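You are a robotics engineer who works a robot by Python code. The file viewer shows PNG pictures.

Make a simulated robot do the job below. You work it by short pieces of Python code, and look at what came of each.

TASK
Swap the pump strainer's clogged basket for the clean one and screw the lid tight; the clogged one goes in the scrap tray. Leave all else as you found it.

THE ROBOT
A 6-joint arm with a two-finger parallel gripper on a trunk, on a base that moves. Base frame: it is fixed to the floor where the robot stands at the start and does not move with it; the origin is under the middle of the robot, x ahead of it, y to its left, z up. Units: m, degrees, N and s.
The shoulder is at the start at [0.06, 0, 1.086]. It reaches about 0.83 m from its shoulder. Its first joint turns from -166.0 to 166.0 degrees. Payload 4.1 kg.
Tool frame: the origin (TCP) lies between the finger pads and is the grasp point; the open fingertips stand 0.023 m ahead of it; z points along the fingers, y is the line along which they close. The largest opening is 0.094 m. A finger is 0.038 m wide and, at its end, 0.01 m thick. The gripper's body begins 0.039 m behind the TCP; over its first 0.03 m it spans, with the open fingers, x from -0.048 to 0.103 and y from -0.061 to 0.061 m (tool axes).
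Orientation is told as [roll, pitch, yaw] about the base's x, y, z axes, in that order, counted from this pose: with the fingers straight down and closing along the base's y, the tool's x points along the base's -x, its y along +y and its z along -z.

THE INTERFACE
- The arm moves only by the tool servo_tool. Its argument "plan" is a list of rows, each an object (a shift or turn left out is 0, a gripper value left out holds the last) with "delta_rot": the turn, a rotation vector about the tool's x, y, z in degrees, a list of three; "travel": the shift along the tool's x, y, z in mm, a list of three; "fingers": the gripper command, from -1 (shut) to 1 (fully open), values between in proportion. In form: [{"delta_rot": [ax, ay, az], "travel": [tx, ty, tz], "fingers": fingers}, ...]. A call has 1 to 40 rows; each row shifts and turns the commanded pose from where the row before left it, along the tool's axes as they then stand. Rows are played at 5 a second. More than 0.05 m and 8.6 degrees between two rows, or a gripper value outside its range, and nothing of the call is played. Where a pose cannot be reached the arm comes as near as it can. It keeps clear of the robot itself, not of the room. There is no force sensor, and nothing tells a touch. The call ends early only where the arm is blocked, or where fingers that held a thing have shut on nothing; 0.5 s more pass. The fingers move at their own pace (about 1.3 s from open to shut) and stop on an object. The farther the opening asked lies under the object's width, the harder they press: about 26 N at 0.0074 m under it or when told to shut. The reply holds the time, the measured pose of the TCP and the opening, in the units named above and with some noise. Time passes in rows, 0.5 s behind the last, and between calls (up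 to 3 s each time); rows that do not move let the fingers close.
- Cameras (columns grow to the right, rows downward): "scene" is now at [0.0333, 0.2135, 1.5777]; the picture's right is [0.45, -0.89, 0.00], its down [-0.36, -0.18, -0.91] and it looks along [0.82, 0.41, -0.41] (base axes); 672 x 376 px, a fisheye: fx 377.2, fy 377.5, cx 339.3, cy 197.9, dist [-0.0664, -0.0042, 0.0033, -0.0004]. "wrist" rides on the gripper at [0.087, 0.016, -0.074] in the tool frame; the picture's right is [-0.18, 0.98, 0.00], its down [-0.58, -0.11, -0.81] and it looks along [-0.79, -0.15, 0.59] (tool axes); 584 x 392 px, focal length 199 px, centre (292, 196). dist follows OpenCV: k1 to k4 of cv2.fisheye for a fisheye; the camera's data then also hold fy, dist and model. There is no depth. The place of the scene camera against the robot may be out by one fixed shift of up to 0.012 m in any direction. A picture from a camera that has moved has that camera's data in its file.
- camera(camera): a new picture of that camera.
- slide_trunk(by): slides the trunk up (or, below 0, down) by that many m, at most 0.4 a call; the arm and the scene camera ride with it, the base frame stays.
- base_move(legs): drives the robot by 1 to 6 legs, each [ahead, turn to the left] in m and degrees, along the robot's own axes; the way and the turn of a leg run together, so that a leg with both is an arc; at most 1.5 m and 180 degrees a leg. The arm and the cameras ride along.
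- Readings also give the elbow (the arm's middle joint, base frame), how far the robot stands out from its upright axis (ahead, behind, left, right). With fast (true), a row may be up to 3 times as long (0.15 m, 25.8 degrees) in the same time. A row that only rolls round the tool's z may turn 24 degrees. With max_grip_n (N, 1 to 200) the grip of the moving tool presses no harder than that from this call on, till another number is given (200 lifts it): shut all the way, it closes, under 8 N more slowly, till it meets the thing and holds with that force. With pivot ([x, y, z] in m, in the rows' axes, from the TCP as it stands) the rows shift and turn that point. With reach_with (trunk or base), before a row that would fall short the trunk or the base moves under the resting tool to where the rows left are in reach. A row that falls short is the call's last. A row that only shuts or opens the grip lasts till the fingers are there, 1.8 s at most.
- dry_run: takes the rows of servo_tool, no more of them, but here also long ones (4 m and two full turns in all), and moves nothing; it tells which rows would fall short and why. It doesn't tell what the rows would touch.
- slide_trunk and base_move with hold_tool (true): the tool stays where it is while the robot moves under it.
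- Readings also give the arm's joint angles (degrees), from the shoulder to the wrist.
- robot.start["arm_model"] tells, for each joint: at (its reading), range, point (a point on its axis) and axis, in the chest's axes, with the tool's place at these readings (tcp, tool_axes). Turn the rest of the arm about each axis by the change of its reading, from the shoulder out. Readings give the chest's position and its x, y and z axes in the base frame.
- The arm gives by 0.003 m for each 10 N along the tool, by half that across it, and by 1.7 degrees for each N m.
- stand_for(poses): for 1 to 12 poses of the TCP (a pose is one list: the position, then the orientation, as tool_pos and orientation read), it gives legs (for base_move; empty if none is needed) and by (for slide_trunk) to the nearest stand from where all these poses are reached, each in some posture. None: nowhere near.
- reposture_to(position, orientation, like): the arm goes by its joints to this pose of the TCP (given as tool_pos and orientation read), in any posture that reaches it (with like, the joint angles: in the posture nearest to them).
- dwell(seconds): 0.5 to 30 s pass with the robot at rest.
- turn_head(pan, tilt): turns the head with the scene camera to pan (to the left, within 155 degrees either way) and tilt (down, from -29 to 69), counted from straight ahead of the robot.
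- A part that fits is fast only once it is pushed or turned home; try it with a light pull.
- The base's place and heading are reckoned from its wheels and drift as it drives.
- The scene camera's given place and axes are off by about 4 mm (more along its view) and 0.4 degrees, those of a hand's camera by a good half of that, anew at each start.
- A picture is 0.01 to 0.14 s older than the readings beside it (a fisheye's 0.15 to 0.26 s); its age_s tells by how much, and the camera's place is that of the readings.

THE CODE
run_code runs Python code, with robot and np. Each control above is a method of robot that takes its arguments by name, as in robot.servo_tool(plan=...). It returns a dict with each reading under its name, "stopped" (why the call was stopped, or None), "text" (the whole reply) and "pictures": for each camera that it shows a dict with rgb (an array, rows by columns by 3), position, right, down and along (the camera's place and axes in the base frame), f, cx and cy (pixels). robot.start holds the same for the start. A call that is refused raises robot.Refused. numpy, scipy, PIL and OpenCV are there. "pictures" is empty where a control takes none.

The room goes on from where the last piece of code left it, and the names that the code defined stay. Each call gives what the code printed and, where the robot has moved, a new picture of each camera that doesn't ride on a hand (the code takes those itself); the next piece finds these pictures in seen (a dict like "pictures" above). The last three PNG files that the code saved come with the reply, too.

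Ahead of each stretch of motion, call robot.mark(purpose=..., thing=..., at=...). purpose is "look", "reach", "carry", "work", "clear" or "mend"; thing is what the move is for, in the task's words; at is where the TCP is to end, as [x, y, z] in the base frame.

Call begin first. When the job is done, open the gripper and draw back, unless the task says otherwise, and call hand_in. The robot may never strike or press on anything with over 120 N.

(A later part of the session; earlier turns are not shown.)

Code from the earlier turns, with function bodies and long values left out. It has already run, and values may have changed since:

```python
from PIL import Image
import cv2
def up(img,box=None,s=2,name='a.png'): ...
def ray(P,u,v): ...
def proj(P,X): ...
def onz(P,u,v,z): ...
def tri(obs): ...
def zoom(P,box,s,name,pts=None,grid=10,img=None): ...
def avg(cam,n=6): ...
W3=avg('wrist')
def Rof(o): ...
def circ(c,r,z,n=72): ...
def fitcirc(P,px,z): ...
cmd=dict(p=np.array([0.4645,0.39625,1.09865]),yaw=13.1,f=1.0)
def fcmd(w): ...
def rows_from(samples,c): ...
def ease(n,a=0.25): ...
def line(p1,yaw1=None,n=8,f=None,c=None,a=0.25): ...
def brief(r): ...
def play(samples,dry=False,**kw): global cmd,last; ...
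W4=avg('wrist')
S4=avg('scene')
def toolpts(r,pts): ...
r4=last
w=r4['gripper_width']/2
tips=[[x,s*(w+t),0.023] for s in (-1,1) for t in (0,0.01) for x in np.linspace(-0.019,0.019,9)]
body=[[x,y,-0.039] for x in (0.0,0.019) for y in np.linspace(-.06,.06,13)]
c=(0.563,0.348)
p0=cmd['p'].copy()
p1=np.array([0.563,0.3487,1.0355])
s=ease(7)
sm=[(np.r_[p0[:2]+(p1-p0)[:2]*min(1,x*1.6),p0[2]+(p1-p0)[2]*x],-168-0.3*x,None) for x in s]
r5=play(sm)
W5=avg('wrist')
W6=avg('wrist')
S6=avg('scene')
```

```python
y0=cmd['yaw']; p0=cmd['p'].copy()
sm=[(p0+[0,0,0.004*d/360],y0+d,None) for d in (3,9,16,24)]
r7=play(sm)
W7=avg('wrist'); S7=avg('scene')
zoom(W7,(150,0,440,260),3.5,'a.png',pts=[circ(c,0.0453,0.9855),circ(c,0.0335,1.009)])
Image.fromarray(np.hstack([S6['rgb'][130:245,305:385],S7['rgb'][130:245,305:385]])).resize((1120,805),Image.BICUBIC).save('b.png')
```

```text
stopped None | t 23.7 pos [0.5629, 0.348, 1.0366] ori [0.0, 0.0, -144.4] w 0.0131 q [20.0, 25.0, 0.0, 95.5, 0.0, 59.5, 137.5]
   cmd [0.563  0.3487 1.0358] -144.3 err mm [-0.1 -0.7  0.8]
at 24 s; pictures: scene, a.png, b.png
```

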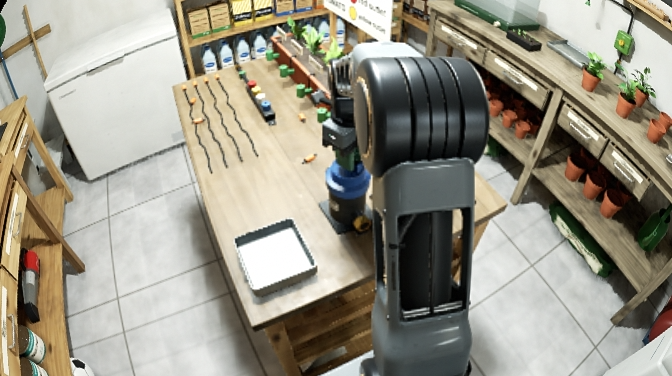

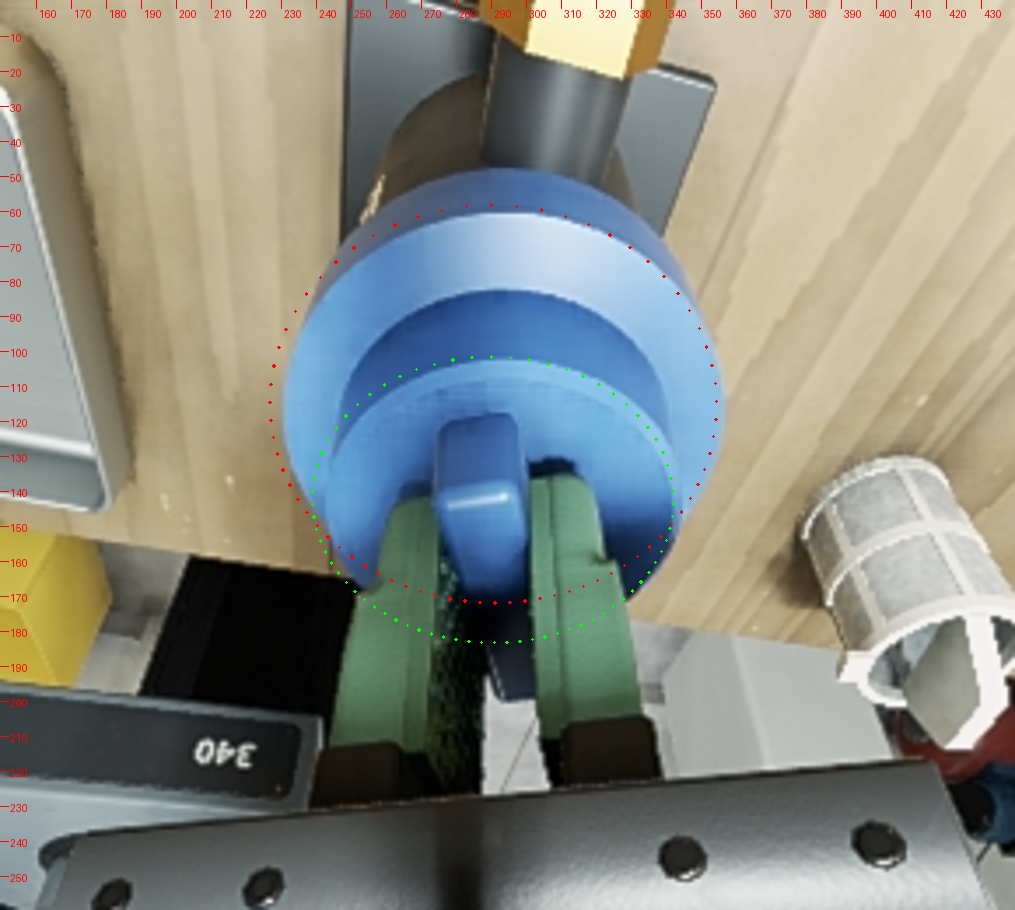

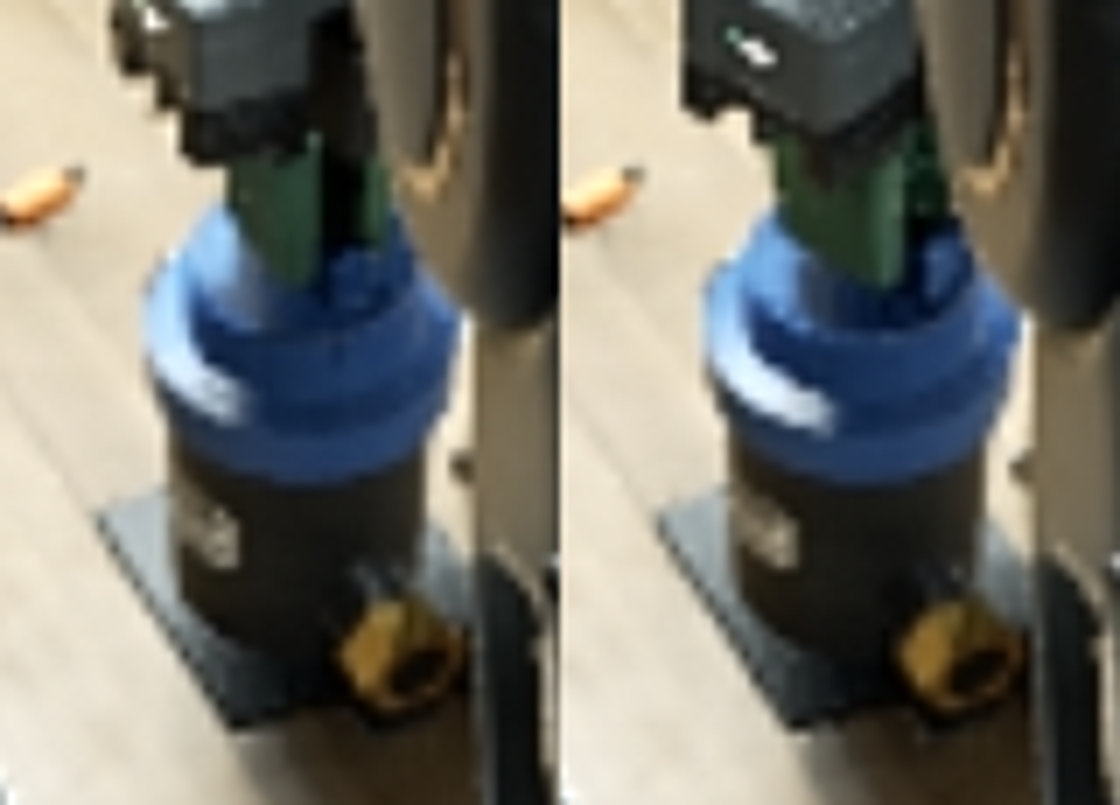

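```python
def screw(y1,n,pitch=0.004,a=0.2):
    return line(cmd['p']+[0,0,pitch*(y1-cmd['yaw'])/360],y1,n=n,a=a)
try:
    r8=play(screw(11.7,13))
    fastroll=True
except robot.Refused as e:
    print('refused',e); fastroll=False
    r8=play(screw(11.7,21,a=0.1))
W8=avg('wrist'); S8=avg('scene')
zoom(W8,(150,0,440,260),3.5,'a.png',pts=[circ(c,0.0453,0.9875),circ(c,0.0335,1.011)])
Image.fromarray(np.hstack([S6['rgb'][130:245,305:385],S8['rgb'][130:245,305:385]])).resize((1120,805),Image.BICUBIC).save('b.png')
```

```text
stopped None | t 26.5 pos [0.5639, 0.3482, 1.0382] ori [0.0, 0.1, 11.5] w 0.0131 q [19.9, 24.9, 0.0, 95.4, 0.0, 59.7, -18.4]
   cmd [0.563  0.3487 1.0375] 11.7 err mm [ 0.9 -0.5  0.7]
at 27 s; pictures: scene, a.png, b.png
```

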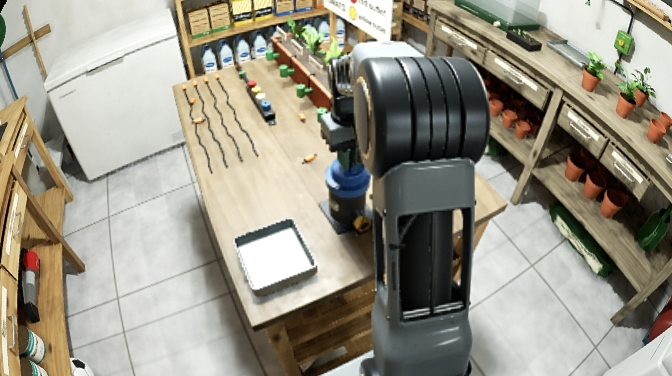

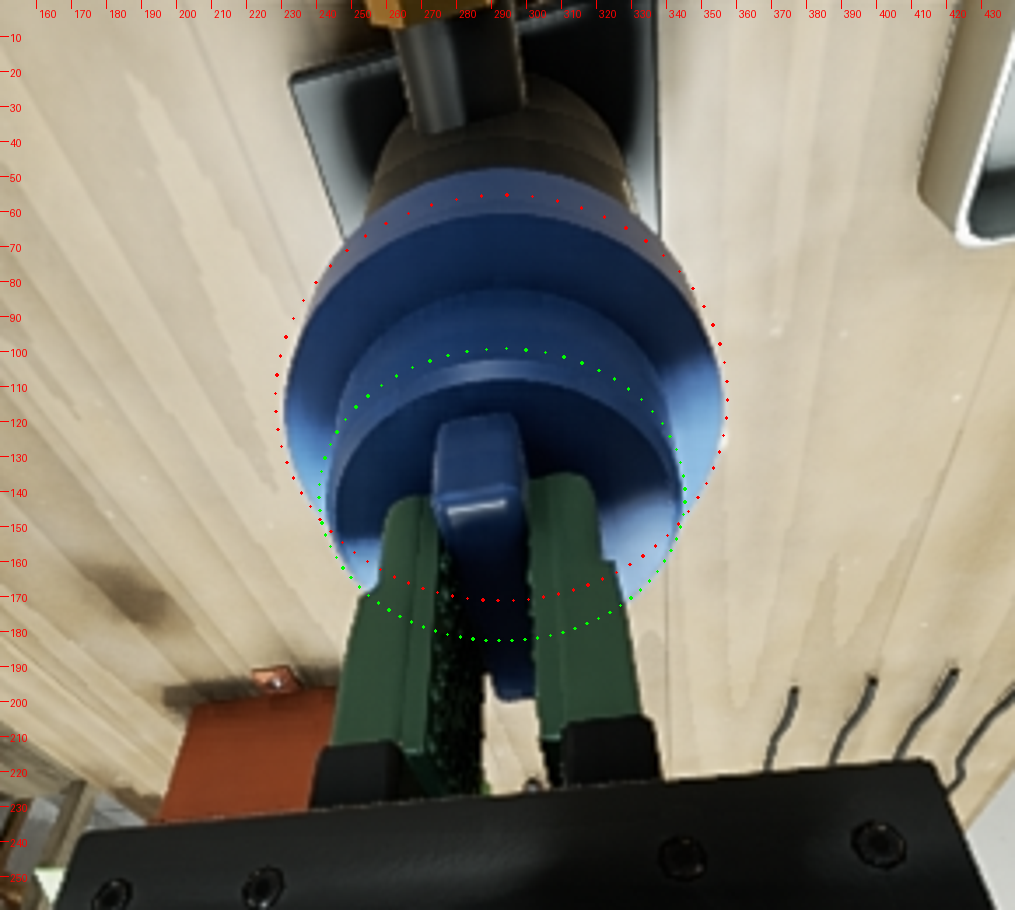

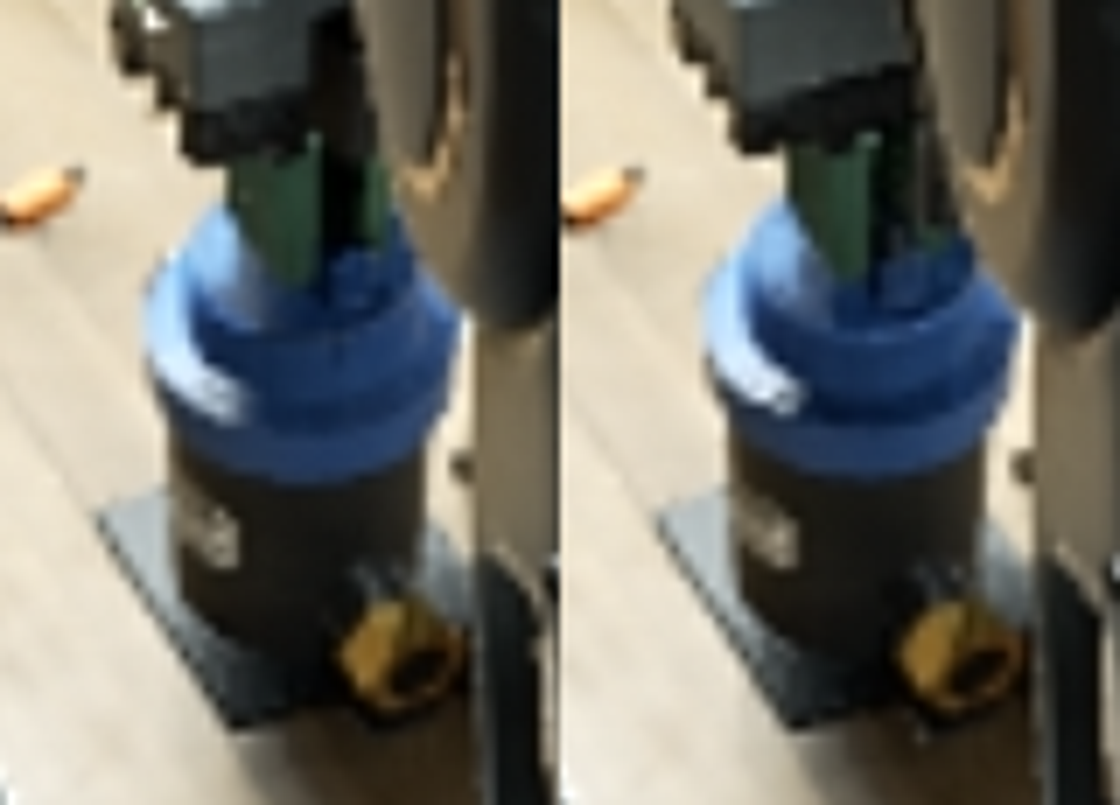

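```python
sm=screw(163,13)
pe=sm[-1][0]
sm+=[(pe+[0,0,d],163,None) for d in (0.002,0.004)]
r9=play(sm)
W9=avg('wrist'); S9=avg('scene')
print(W9['position'],W8['position'],W6['position'])
zoom(W9,(150,0,440,260),3.5,'a.png',pts=[circ(c,0.0453,0.9932),circ(c,0.0335,1.0167)])
Image.fromarray(np.hstack([S8['rgb'][130:245,305:385],S9['rgb'][130:245,305:385]])).resize((1120,805),Image.BICUBIC).save('b.png')
```

```text
stopped None | t 29.7 pos [0.5633, 0.3478, 1.0399] ori [0.1, -0.1, 163.1] w 0.0131 q [20.0, 24.7, 0.0, 95.3, 0.0, 60.1, -170.0]
   cmd [0.563  0.3487 1.0432] 163 err mm [ 0.3 -0.9 -3.3]
[0.6424 0.3067 1.1151] [0.476  0.3459 1.1127] [0.6514 0.3494 1.1111]
at 30 s; pictures: scene, a.png, b.png
```

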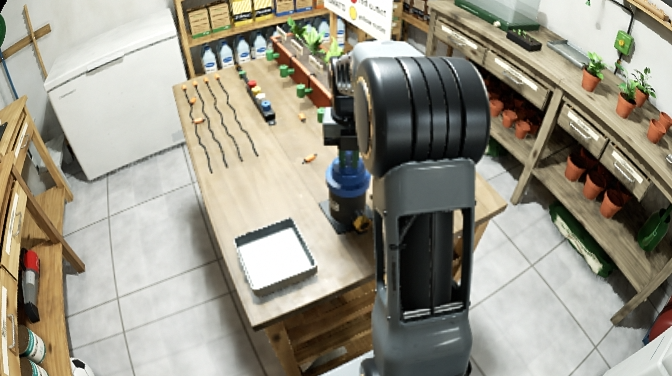

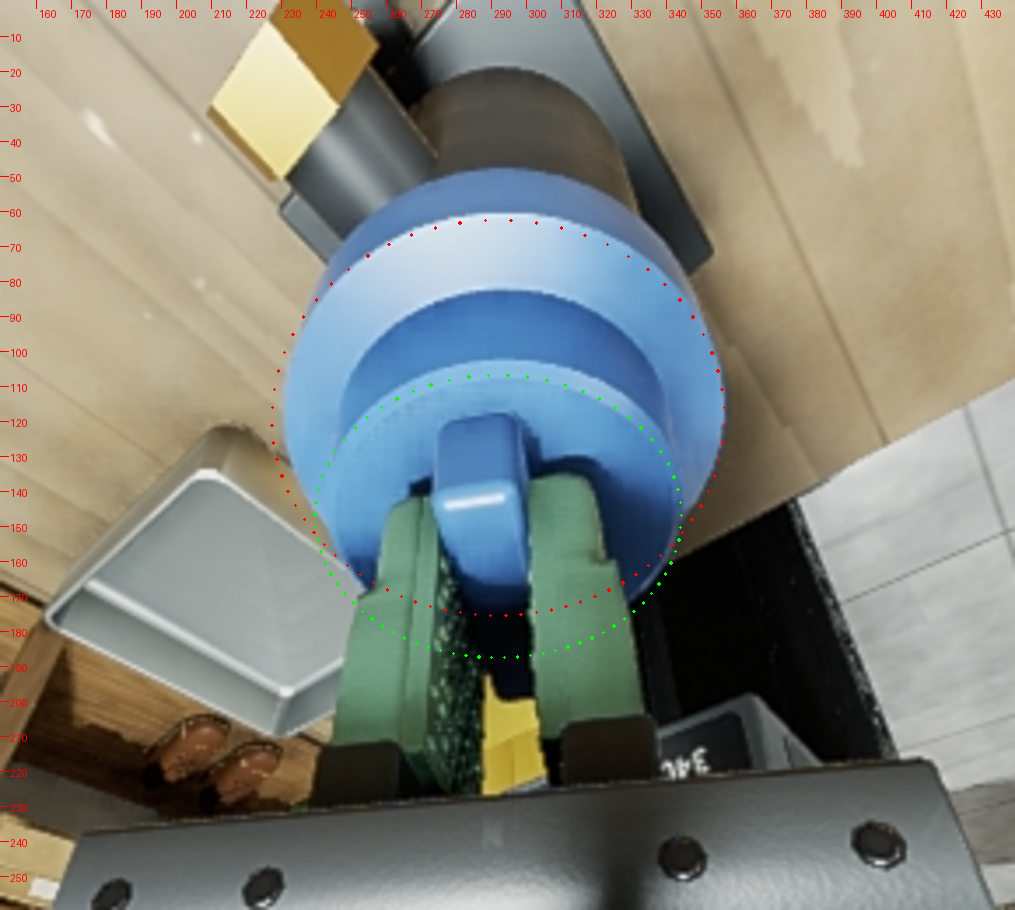

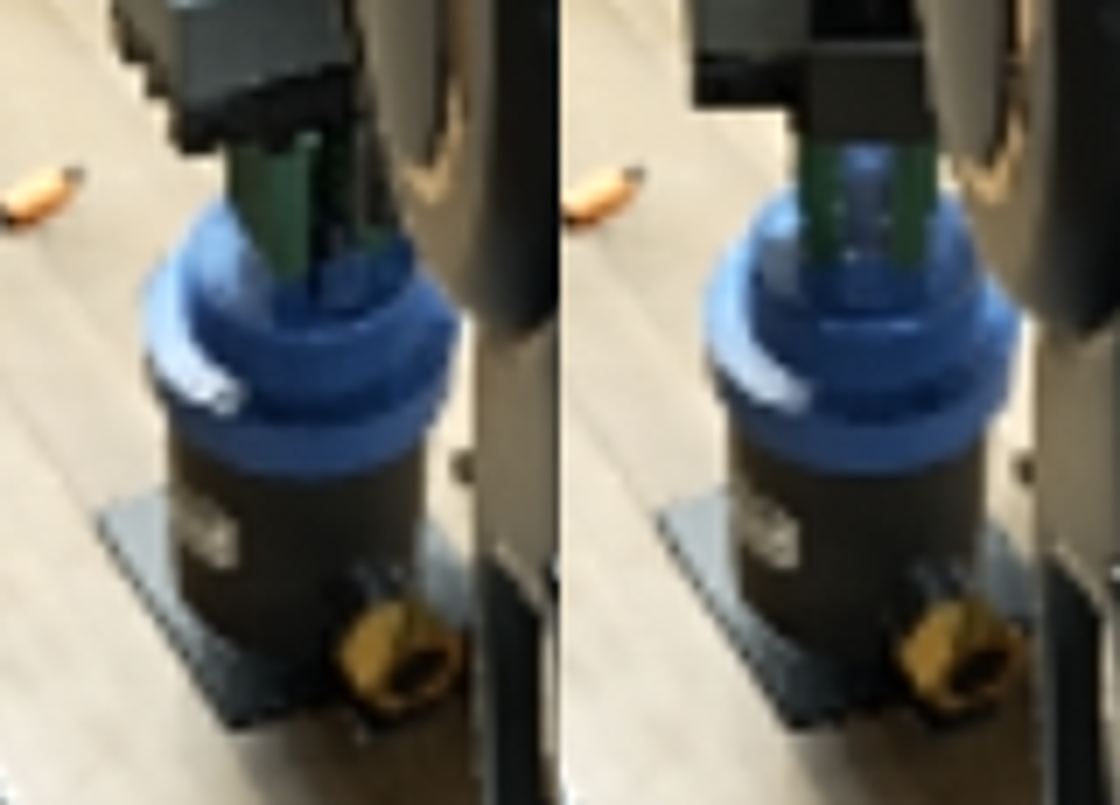

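```python
robot.mark(purpose="work", thing="pump strainer lid (regrip and unscrew further)", at=[0.563,0.348,1.045])
sm=[(cmd['p'],163,fcmd(0.072))]+line([0.563,0.3487,1.0392],-17,n=11,a=0.2)
r=play(sm)
Wt=avg('wrist',3); zoom(Wt,(150,0,440,260),3.5,'a.png')
assert r['stopped'] is None and abs(r['orientation'][2]+17)<1.5
r10=play([(cmd['p'],cmd['yaw'],-1)])
W10=avg('wrist'); zoom(W10,(150,0,440,260),3.5,'b.png')
assert 0.011<r10['gripper_width']<0.015
sm=screw(163,14)
pe=sm[-1][0]
sm+=[(pe+[0,0,d],163,None) for d in (0.002,0.004)]
r11=play(sm)
W11=avg('wrist'); S11=avg('scene')
zoom(W11,(150,0,440,260),3.5,'c.png')
```

```text
stopped None | t 33.6 pos [0.5637, 0.3487, 1.0411] ori [-0.2, 0.2, -17.1] w 0.0721 q [19.9, 25.0, 0.0, 94.7, -0.2, 60.4, 10.4]
   cmd [0.563  0.3487 1.0392] -17.0 err mm [0.7 0.  1.9]
stopped None | t 35.2 pos [0.5633, 0.3489, 1.0416] ori [-0.2, 0.2, -17.1] w 0.0134 q [19.8, 24.9, 0.0, 94.7, -0.3, 60.5, 10.4]
   cmd [0.563  0.3487 1.0392] -17.0 err mm [0.3 0.2 2.4]
stopped None | t 38.6 pos [0.5618, 0.3485, 1.0427] ori [-0.1, 0.1, 163.0] w 0.0134 q [19.9, 24.3, 0.0, 95.3, 0.0, 60.4, -170.0]
   cmd [0.563  0.3487 1.0452] 163 err mm [-1.2 -0.2 -2.5]
at 39 s; pictures: scene, a.png, b.png, c.png
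```

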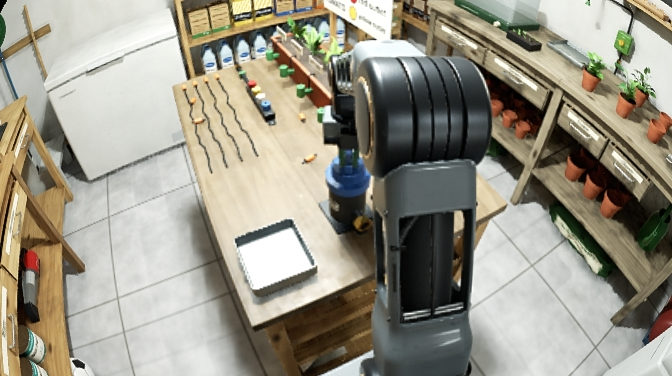

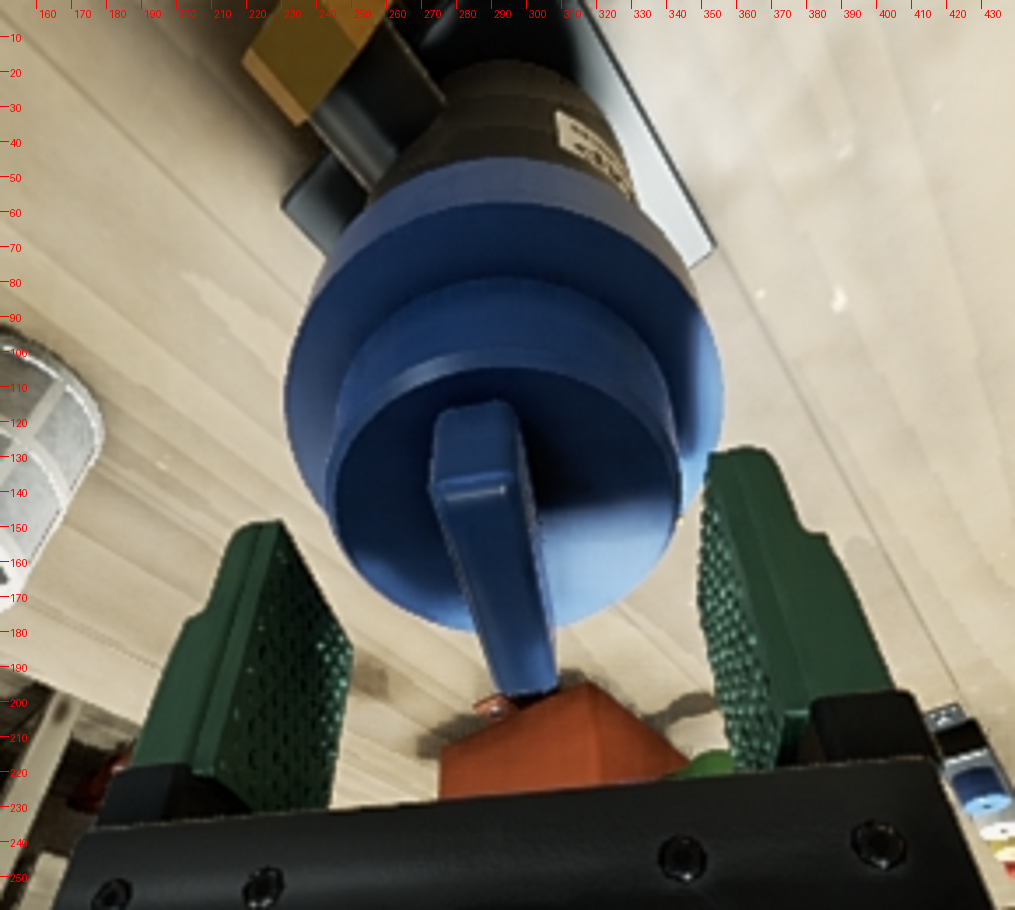

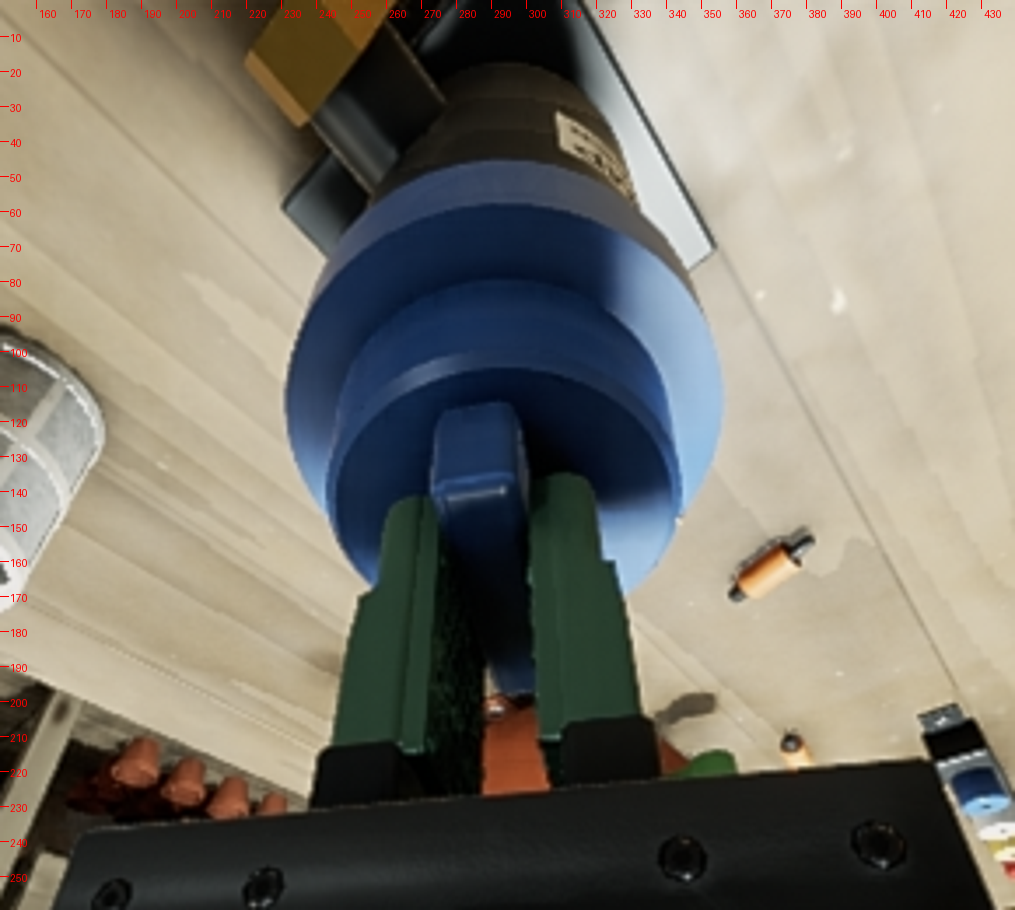

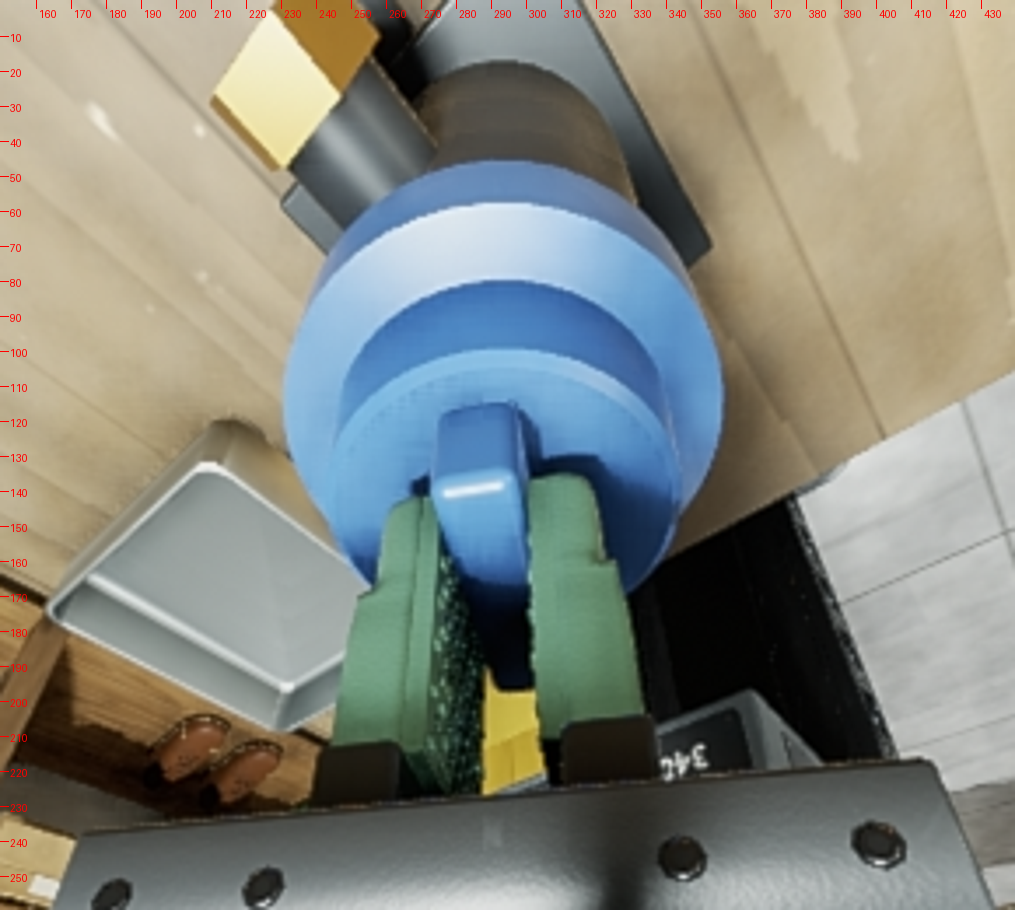

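```python
print([P['position'][2].round(4) for P in (W6,W7,W8,W9,Wt,W10,W11)])
def blue(P):
    a=P['rgb'].astype(float); return (a[...,2]-a[...,0])
for n,P in dict(S6=S6,S7=S7,S8=S8,S9=S9,S11=S11).items():
    b=blue(P)[188:204,336:358]; es=[]
    for j in range(b.shape[1]):
        col=b[:,j]; lo=col[-2:].mean(); k=np.where(col>lo+25)[0].max(); hi=col[k-3:k-1].mean(); h=(hi+lo)/2
        k=np.where(col>h)[0].max(); es.append(188+k+(col[k]-h)/(col[k]-col[k+1]))
    sh=cv2.phaseCorrelate(S6['rgb'][200:310,215:330].mean(2),P['rgb'][200:310,215:330].mean(2))[0]
    print(n,round(np.mean(es),2),np.round(sh,2))
Image.fromarray(np.hstack([P['rgb'][140:225,315:380] for P in (S6,S9,S11)])).resize((1365,595),Image.BICUBIC).save('b.png')
```

```text
[np.float64(1.1111), np.float64(1.1115), np.float64(1.1127), np.float64(1.1151), np.float64(1.1152), np.float64(1.1157), np.float64(1.1175)]
S6 197.8 [0. 0.]
S7 197.84 [-0.14 -0.06]
S8 197.15 [-0.15 -0.05]
S9 196.51 [-0.09 -0.03]
S11 195.93 [-0.1  -0.04]
at 39 s; pictures: b.png
```

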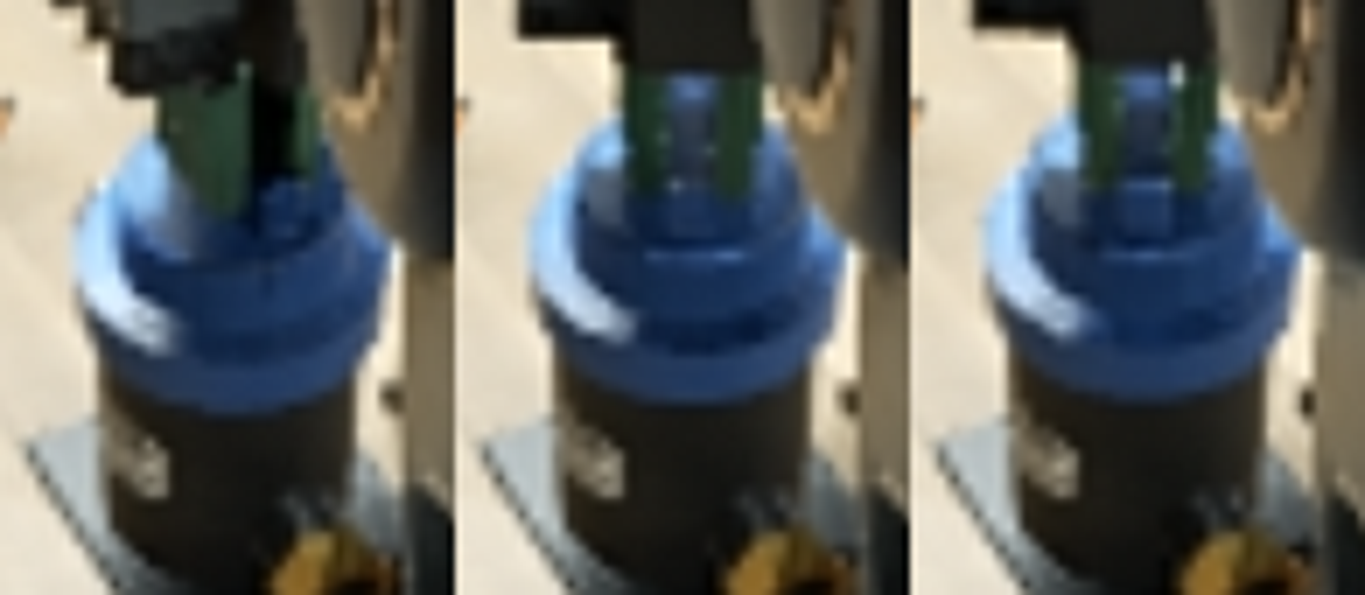

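```python
robot.mark(purpose="work", thing="pump strainer lid (regrip and unscrew further)", at=[0.563,0.348,1.048])
sm=[(cmd['p'],163,fcmd(0.072))]+line([0.563,0.3483,1.0400],-17,n=11,a=0.2)
sm+=[(sm[-1][0],-17,-1)]
r12=play(sm)
W12=avg('wrist'); zoom(W12,(150,0,440,260),3.5,'b.png')
assert 0.011<r12['gripper_width']<0.015
sm=screw(163,14)
pe=sm[-1][0]
sm+=[(pe+[0,0,d],163,None) for d in (0.003,0.0055)]
r13=play(sm)
W13=avg('wrist'); S13=avg('scene')
zoom(W13,(150,0,440,260),3.5,'c.png')
def lidedge(P):
    b=blue(P)[186:204,336:358]; es=[]
    for j in range(b.shape[1]):
        col=b[:,j]; lo=col[-2:].mean(); k=np.where(col>lo+25)[0].max(); hi=col[k-3:k-1].mean(); h=(hi+lo)/2
        k=np.where(col>h)[0].max(); es.append(186+k+(col[k]-h)/(col[k]-col[k+1]))
    return round(np.mean(es),2)
print(W12['position'],W13['position'],lidedge(S11),lidedge(S13))
```

```text
stopped None | t 44.4 pos [0.5658, 0.3483, 1.0413] ori [0.1, 0.1, -17.1] w 0.0133 q [20.0, 24.9, 0.0, 94.7, 0.1, 60.4, 10.2]
   cmd [0.563  0.3483 1.04  ] -17 err mm [2.8 0.  1.3]
stopped None | t 47.9 pos [0.5619, 0.3478, 1.0432] ori [0.1, 0.0, 162.9] w 0.0132 q [19.9, 24.3, 0.0, 95.3, -0.1, 60.4, -169.7]
   cmd [0.563  0.3483 1.0475] 163 err mm [-1.1 -0.5 -4.3]
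[0.486  0.388  1.1167] [0.6401 0.3069 1.1167] 195.93 195.17
at 48 s; pictures: scene, b.png, c.png
```

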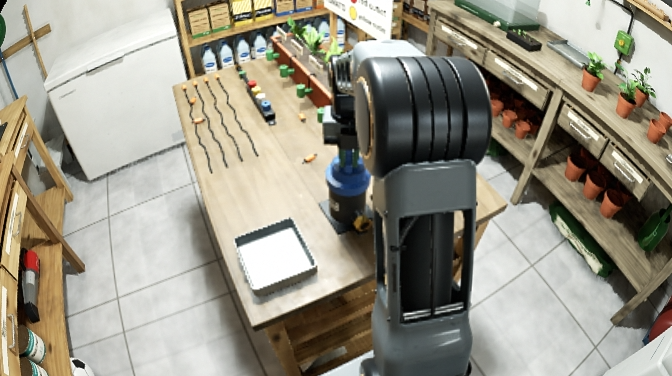

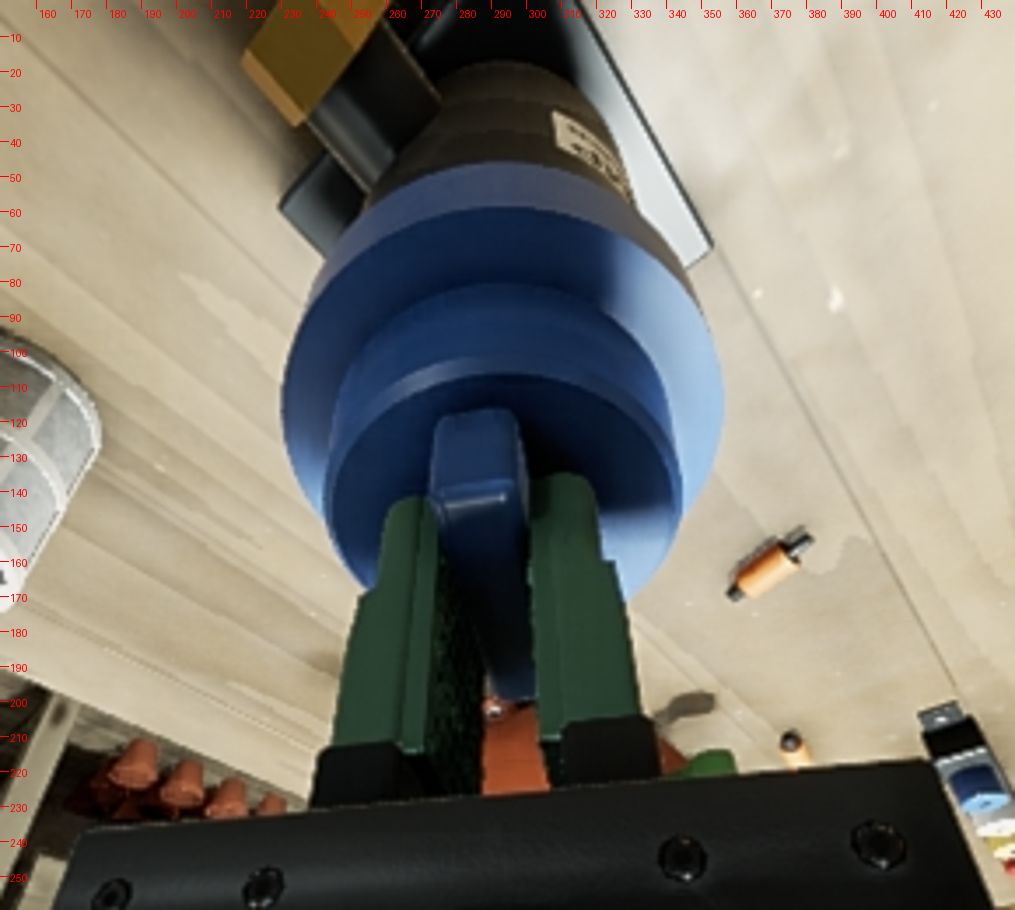

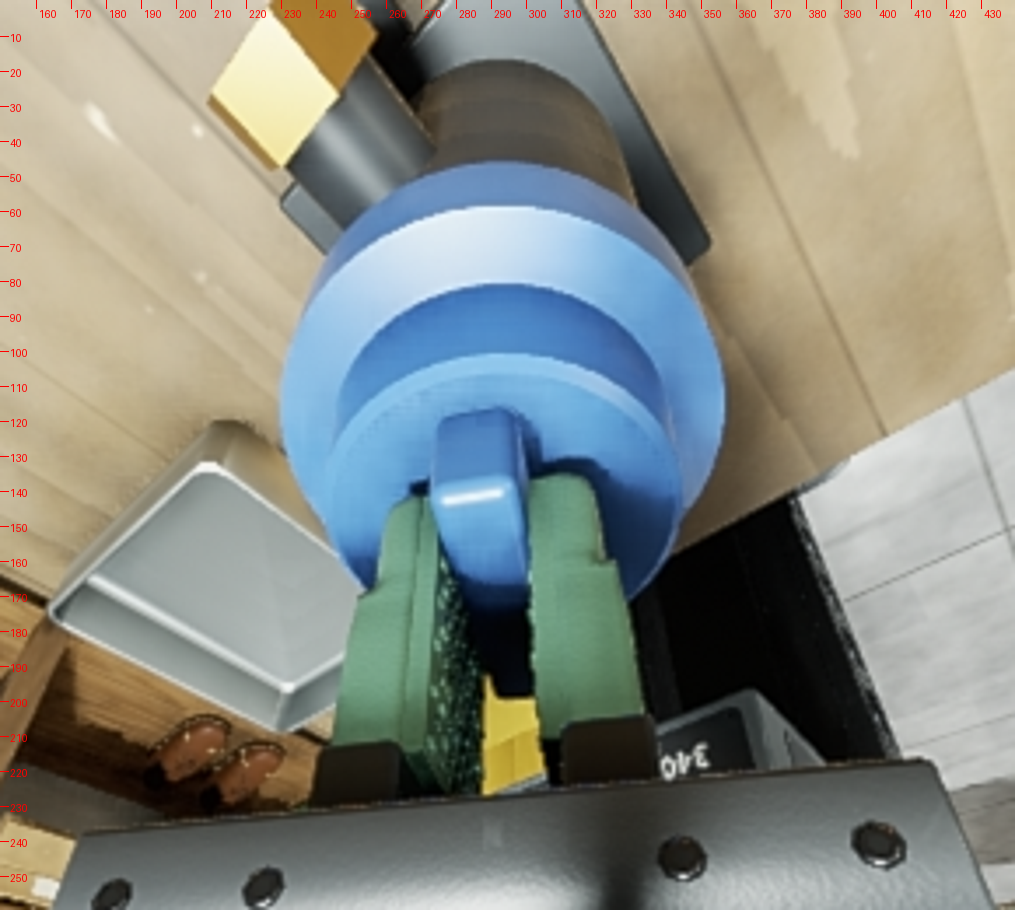

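```python
robot.mark(purpose="work", thing="pump strainer lid (regrip and unscrew further)", at=[0.563,0.348,1.050])
sm=[(cmd['p'],163,fcmd(0.072))]+line([0.562,0.3483,1.0420],-17,n=11,a=0.2)
sm+=[(sm[-1][0],-17,-1)]
r14=play(sm)
W14=avg('wrist'); zoom(W14,(150,0,440,260),3.5,'b.png')
assert 0.011<r14['gripper_width']<0.015
sm=line([0.563,0.3485,1.0445],163,n=14,a=0.2)
pe=sm[-1][0]
sm+=[(pe+[0,0,d],163,None) for d in (0.0025,0.005)]
r15=play(sm)
W15=avg('wrist'); S15=avg('scene')
zoom(W15,(150,0,440,260),3.5,'c.png')
print(W14['position'],W15['position'],lidedge(S13),lidedge(S15))
```

```text
stopped None | t 52.9 pos [0.5624, 0.3476, 1.0435] ori [-0.2, -0.2, -17.1] w 0.0132 q [19.8, 24.3, 0.0, 95.2, -0.2, 60.3, 10.5]
   cmd [0.562  0.3483 1.042 ] -17 err mm [ 0.4 -0.7  1.5]
stopped None | t 56.3 pos [0.5643, 0.349, 1.0446] ori [0.0, -0.2, 162.9] w 0.0132 q [20.0, 24.4, 0.0, 94.7, 0.1, 61.1, -169.8]
   cmd [0.563  0.3485 1.0495] 163 err mm [ 1.3  0.5 -4.9]
[0.4843 0.3887 1.1177] [0.6435 0.3069 1.1207] 195.17 194.62
at 56 s; pictures: scene, b.png, c.png
```

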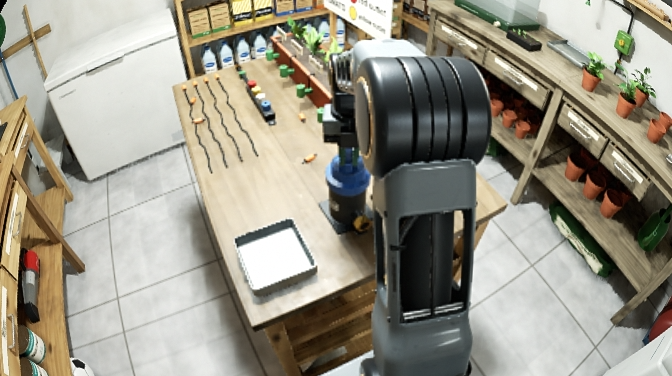

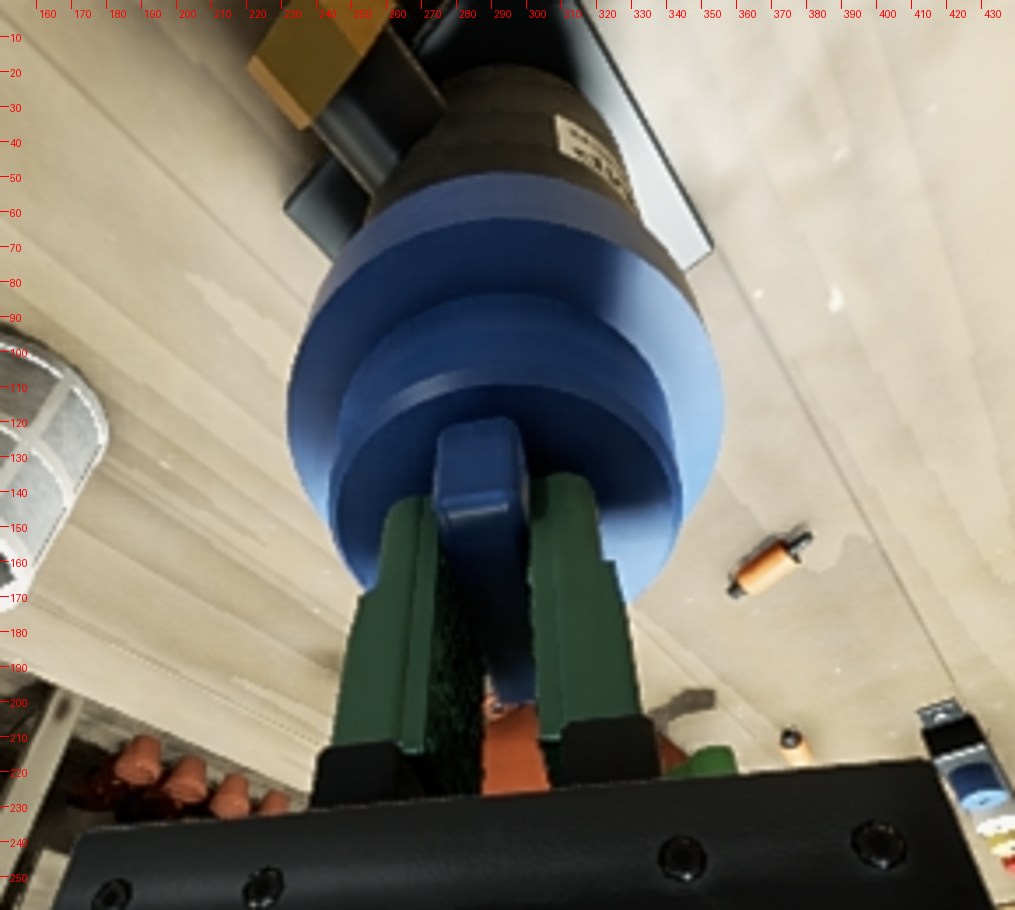

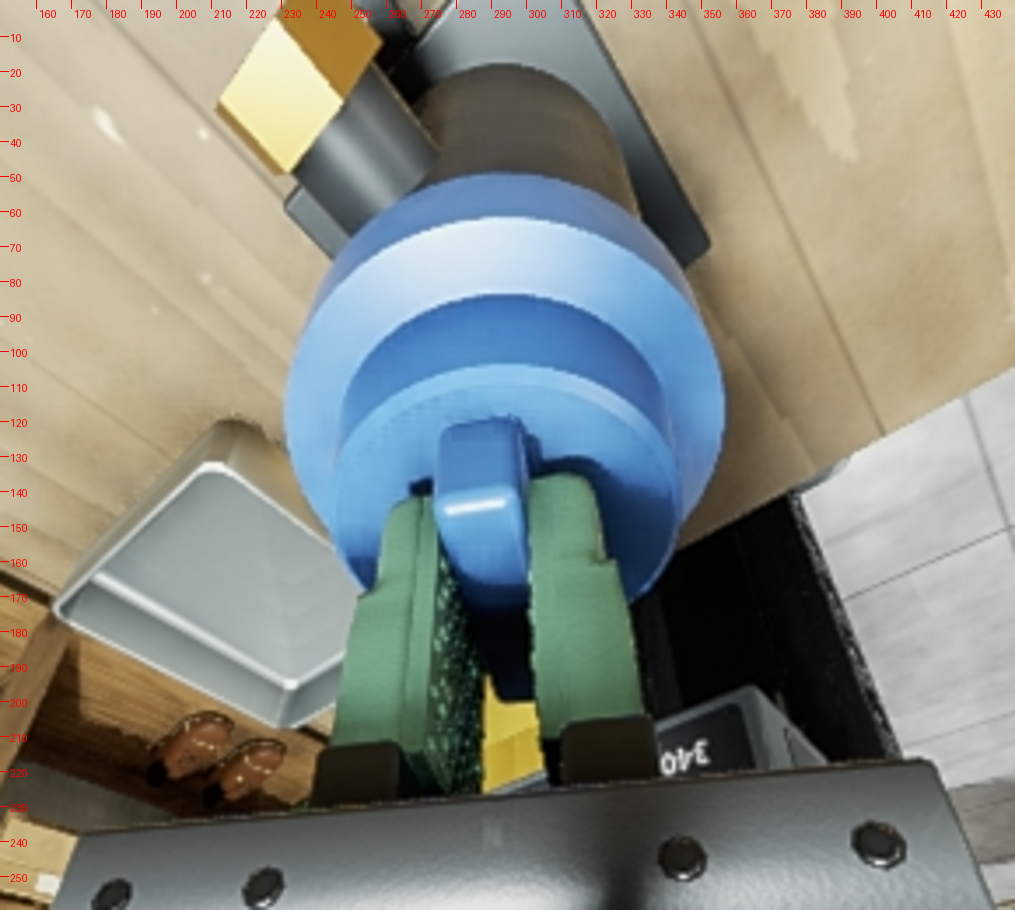

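```python
robot.mark(purpose="work", thing="pump strainer lid (regrip and unscrew further)", at=[0.563,0.348,1.052])
sm=[(cmd['p'],163,fcmd(0.072))]+line([0.5623,0.3483,1.0440],-17,n=11,a=0.2)
sm+=[(sm[-1][0],-17,-1)]
r16=play(sm)
W16=avg('wrist'); S16=avg('scene'); zoom(W16,(150,0,440,260),3.5,'b.png')
assert 0.011<r16['gripper_width']<0.015
r17=play(line([0.563,0.3485,1.0515],163,n=14,a=0.2))
W17=avg('wrist'); S17=avg('scene')
zoom(W17,(150,0,440,260),3.5,'c.png')
print(W16['position'],W17['position'],lidedge(S15),lidedge(S16),lidedge(S17))
Image.fromarray(np.hstack([P['rgb'][140:225,315:380] for P in (S6,S15,S17)])).resize((1365,595),Image.BICUBIC).save('a.png')
```

```text
stopped None | t 61.5 pos [0.5639, 0.3491, 1.0447] ori [-0.1, -0.1, -17.3] w 0.0132 q [19.9, 24.4, 0.0, 94.7, -0.2, 60.8, 10.5]
   cmd [0.5623 0.3483 1.044 ] -17 err mm [1.6 0.8 0.7]
stopped None | t 64.7 pos [0.563, 0.348, 1.0472] ori [0.0, 0.0, 163.0] w 0.0132 q [20.0, 24.1, 0.0, 94.8, 0.0, 61.2, -169.9]
   cmd [0.563  0.3485 1.0515] 163.0 err mm [ 0.  -0.5 -4.3]
[0.4853 0.388  1.1191] [0.6416 0.3065 1.1216] 194.62 194.64 193.9
at 65 s; pictures: scene, b.png, c.png, a.png
```

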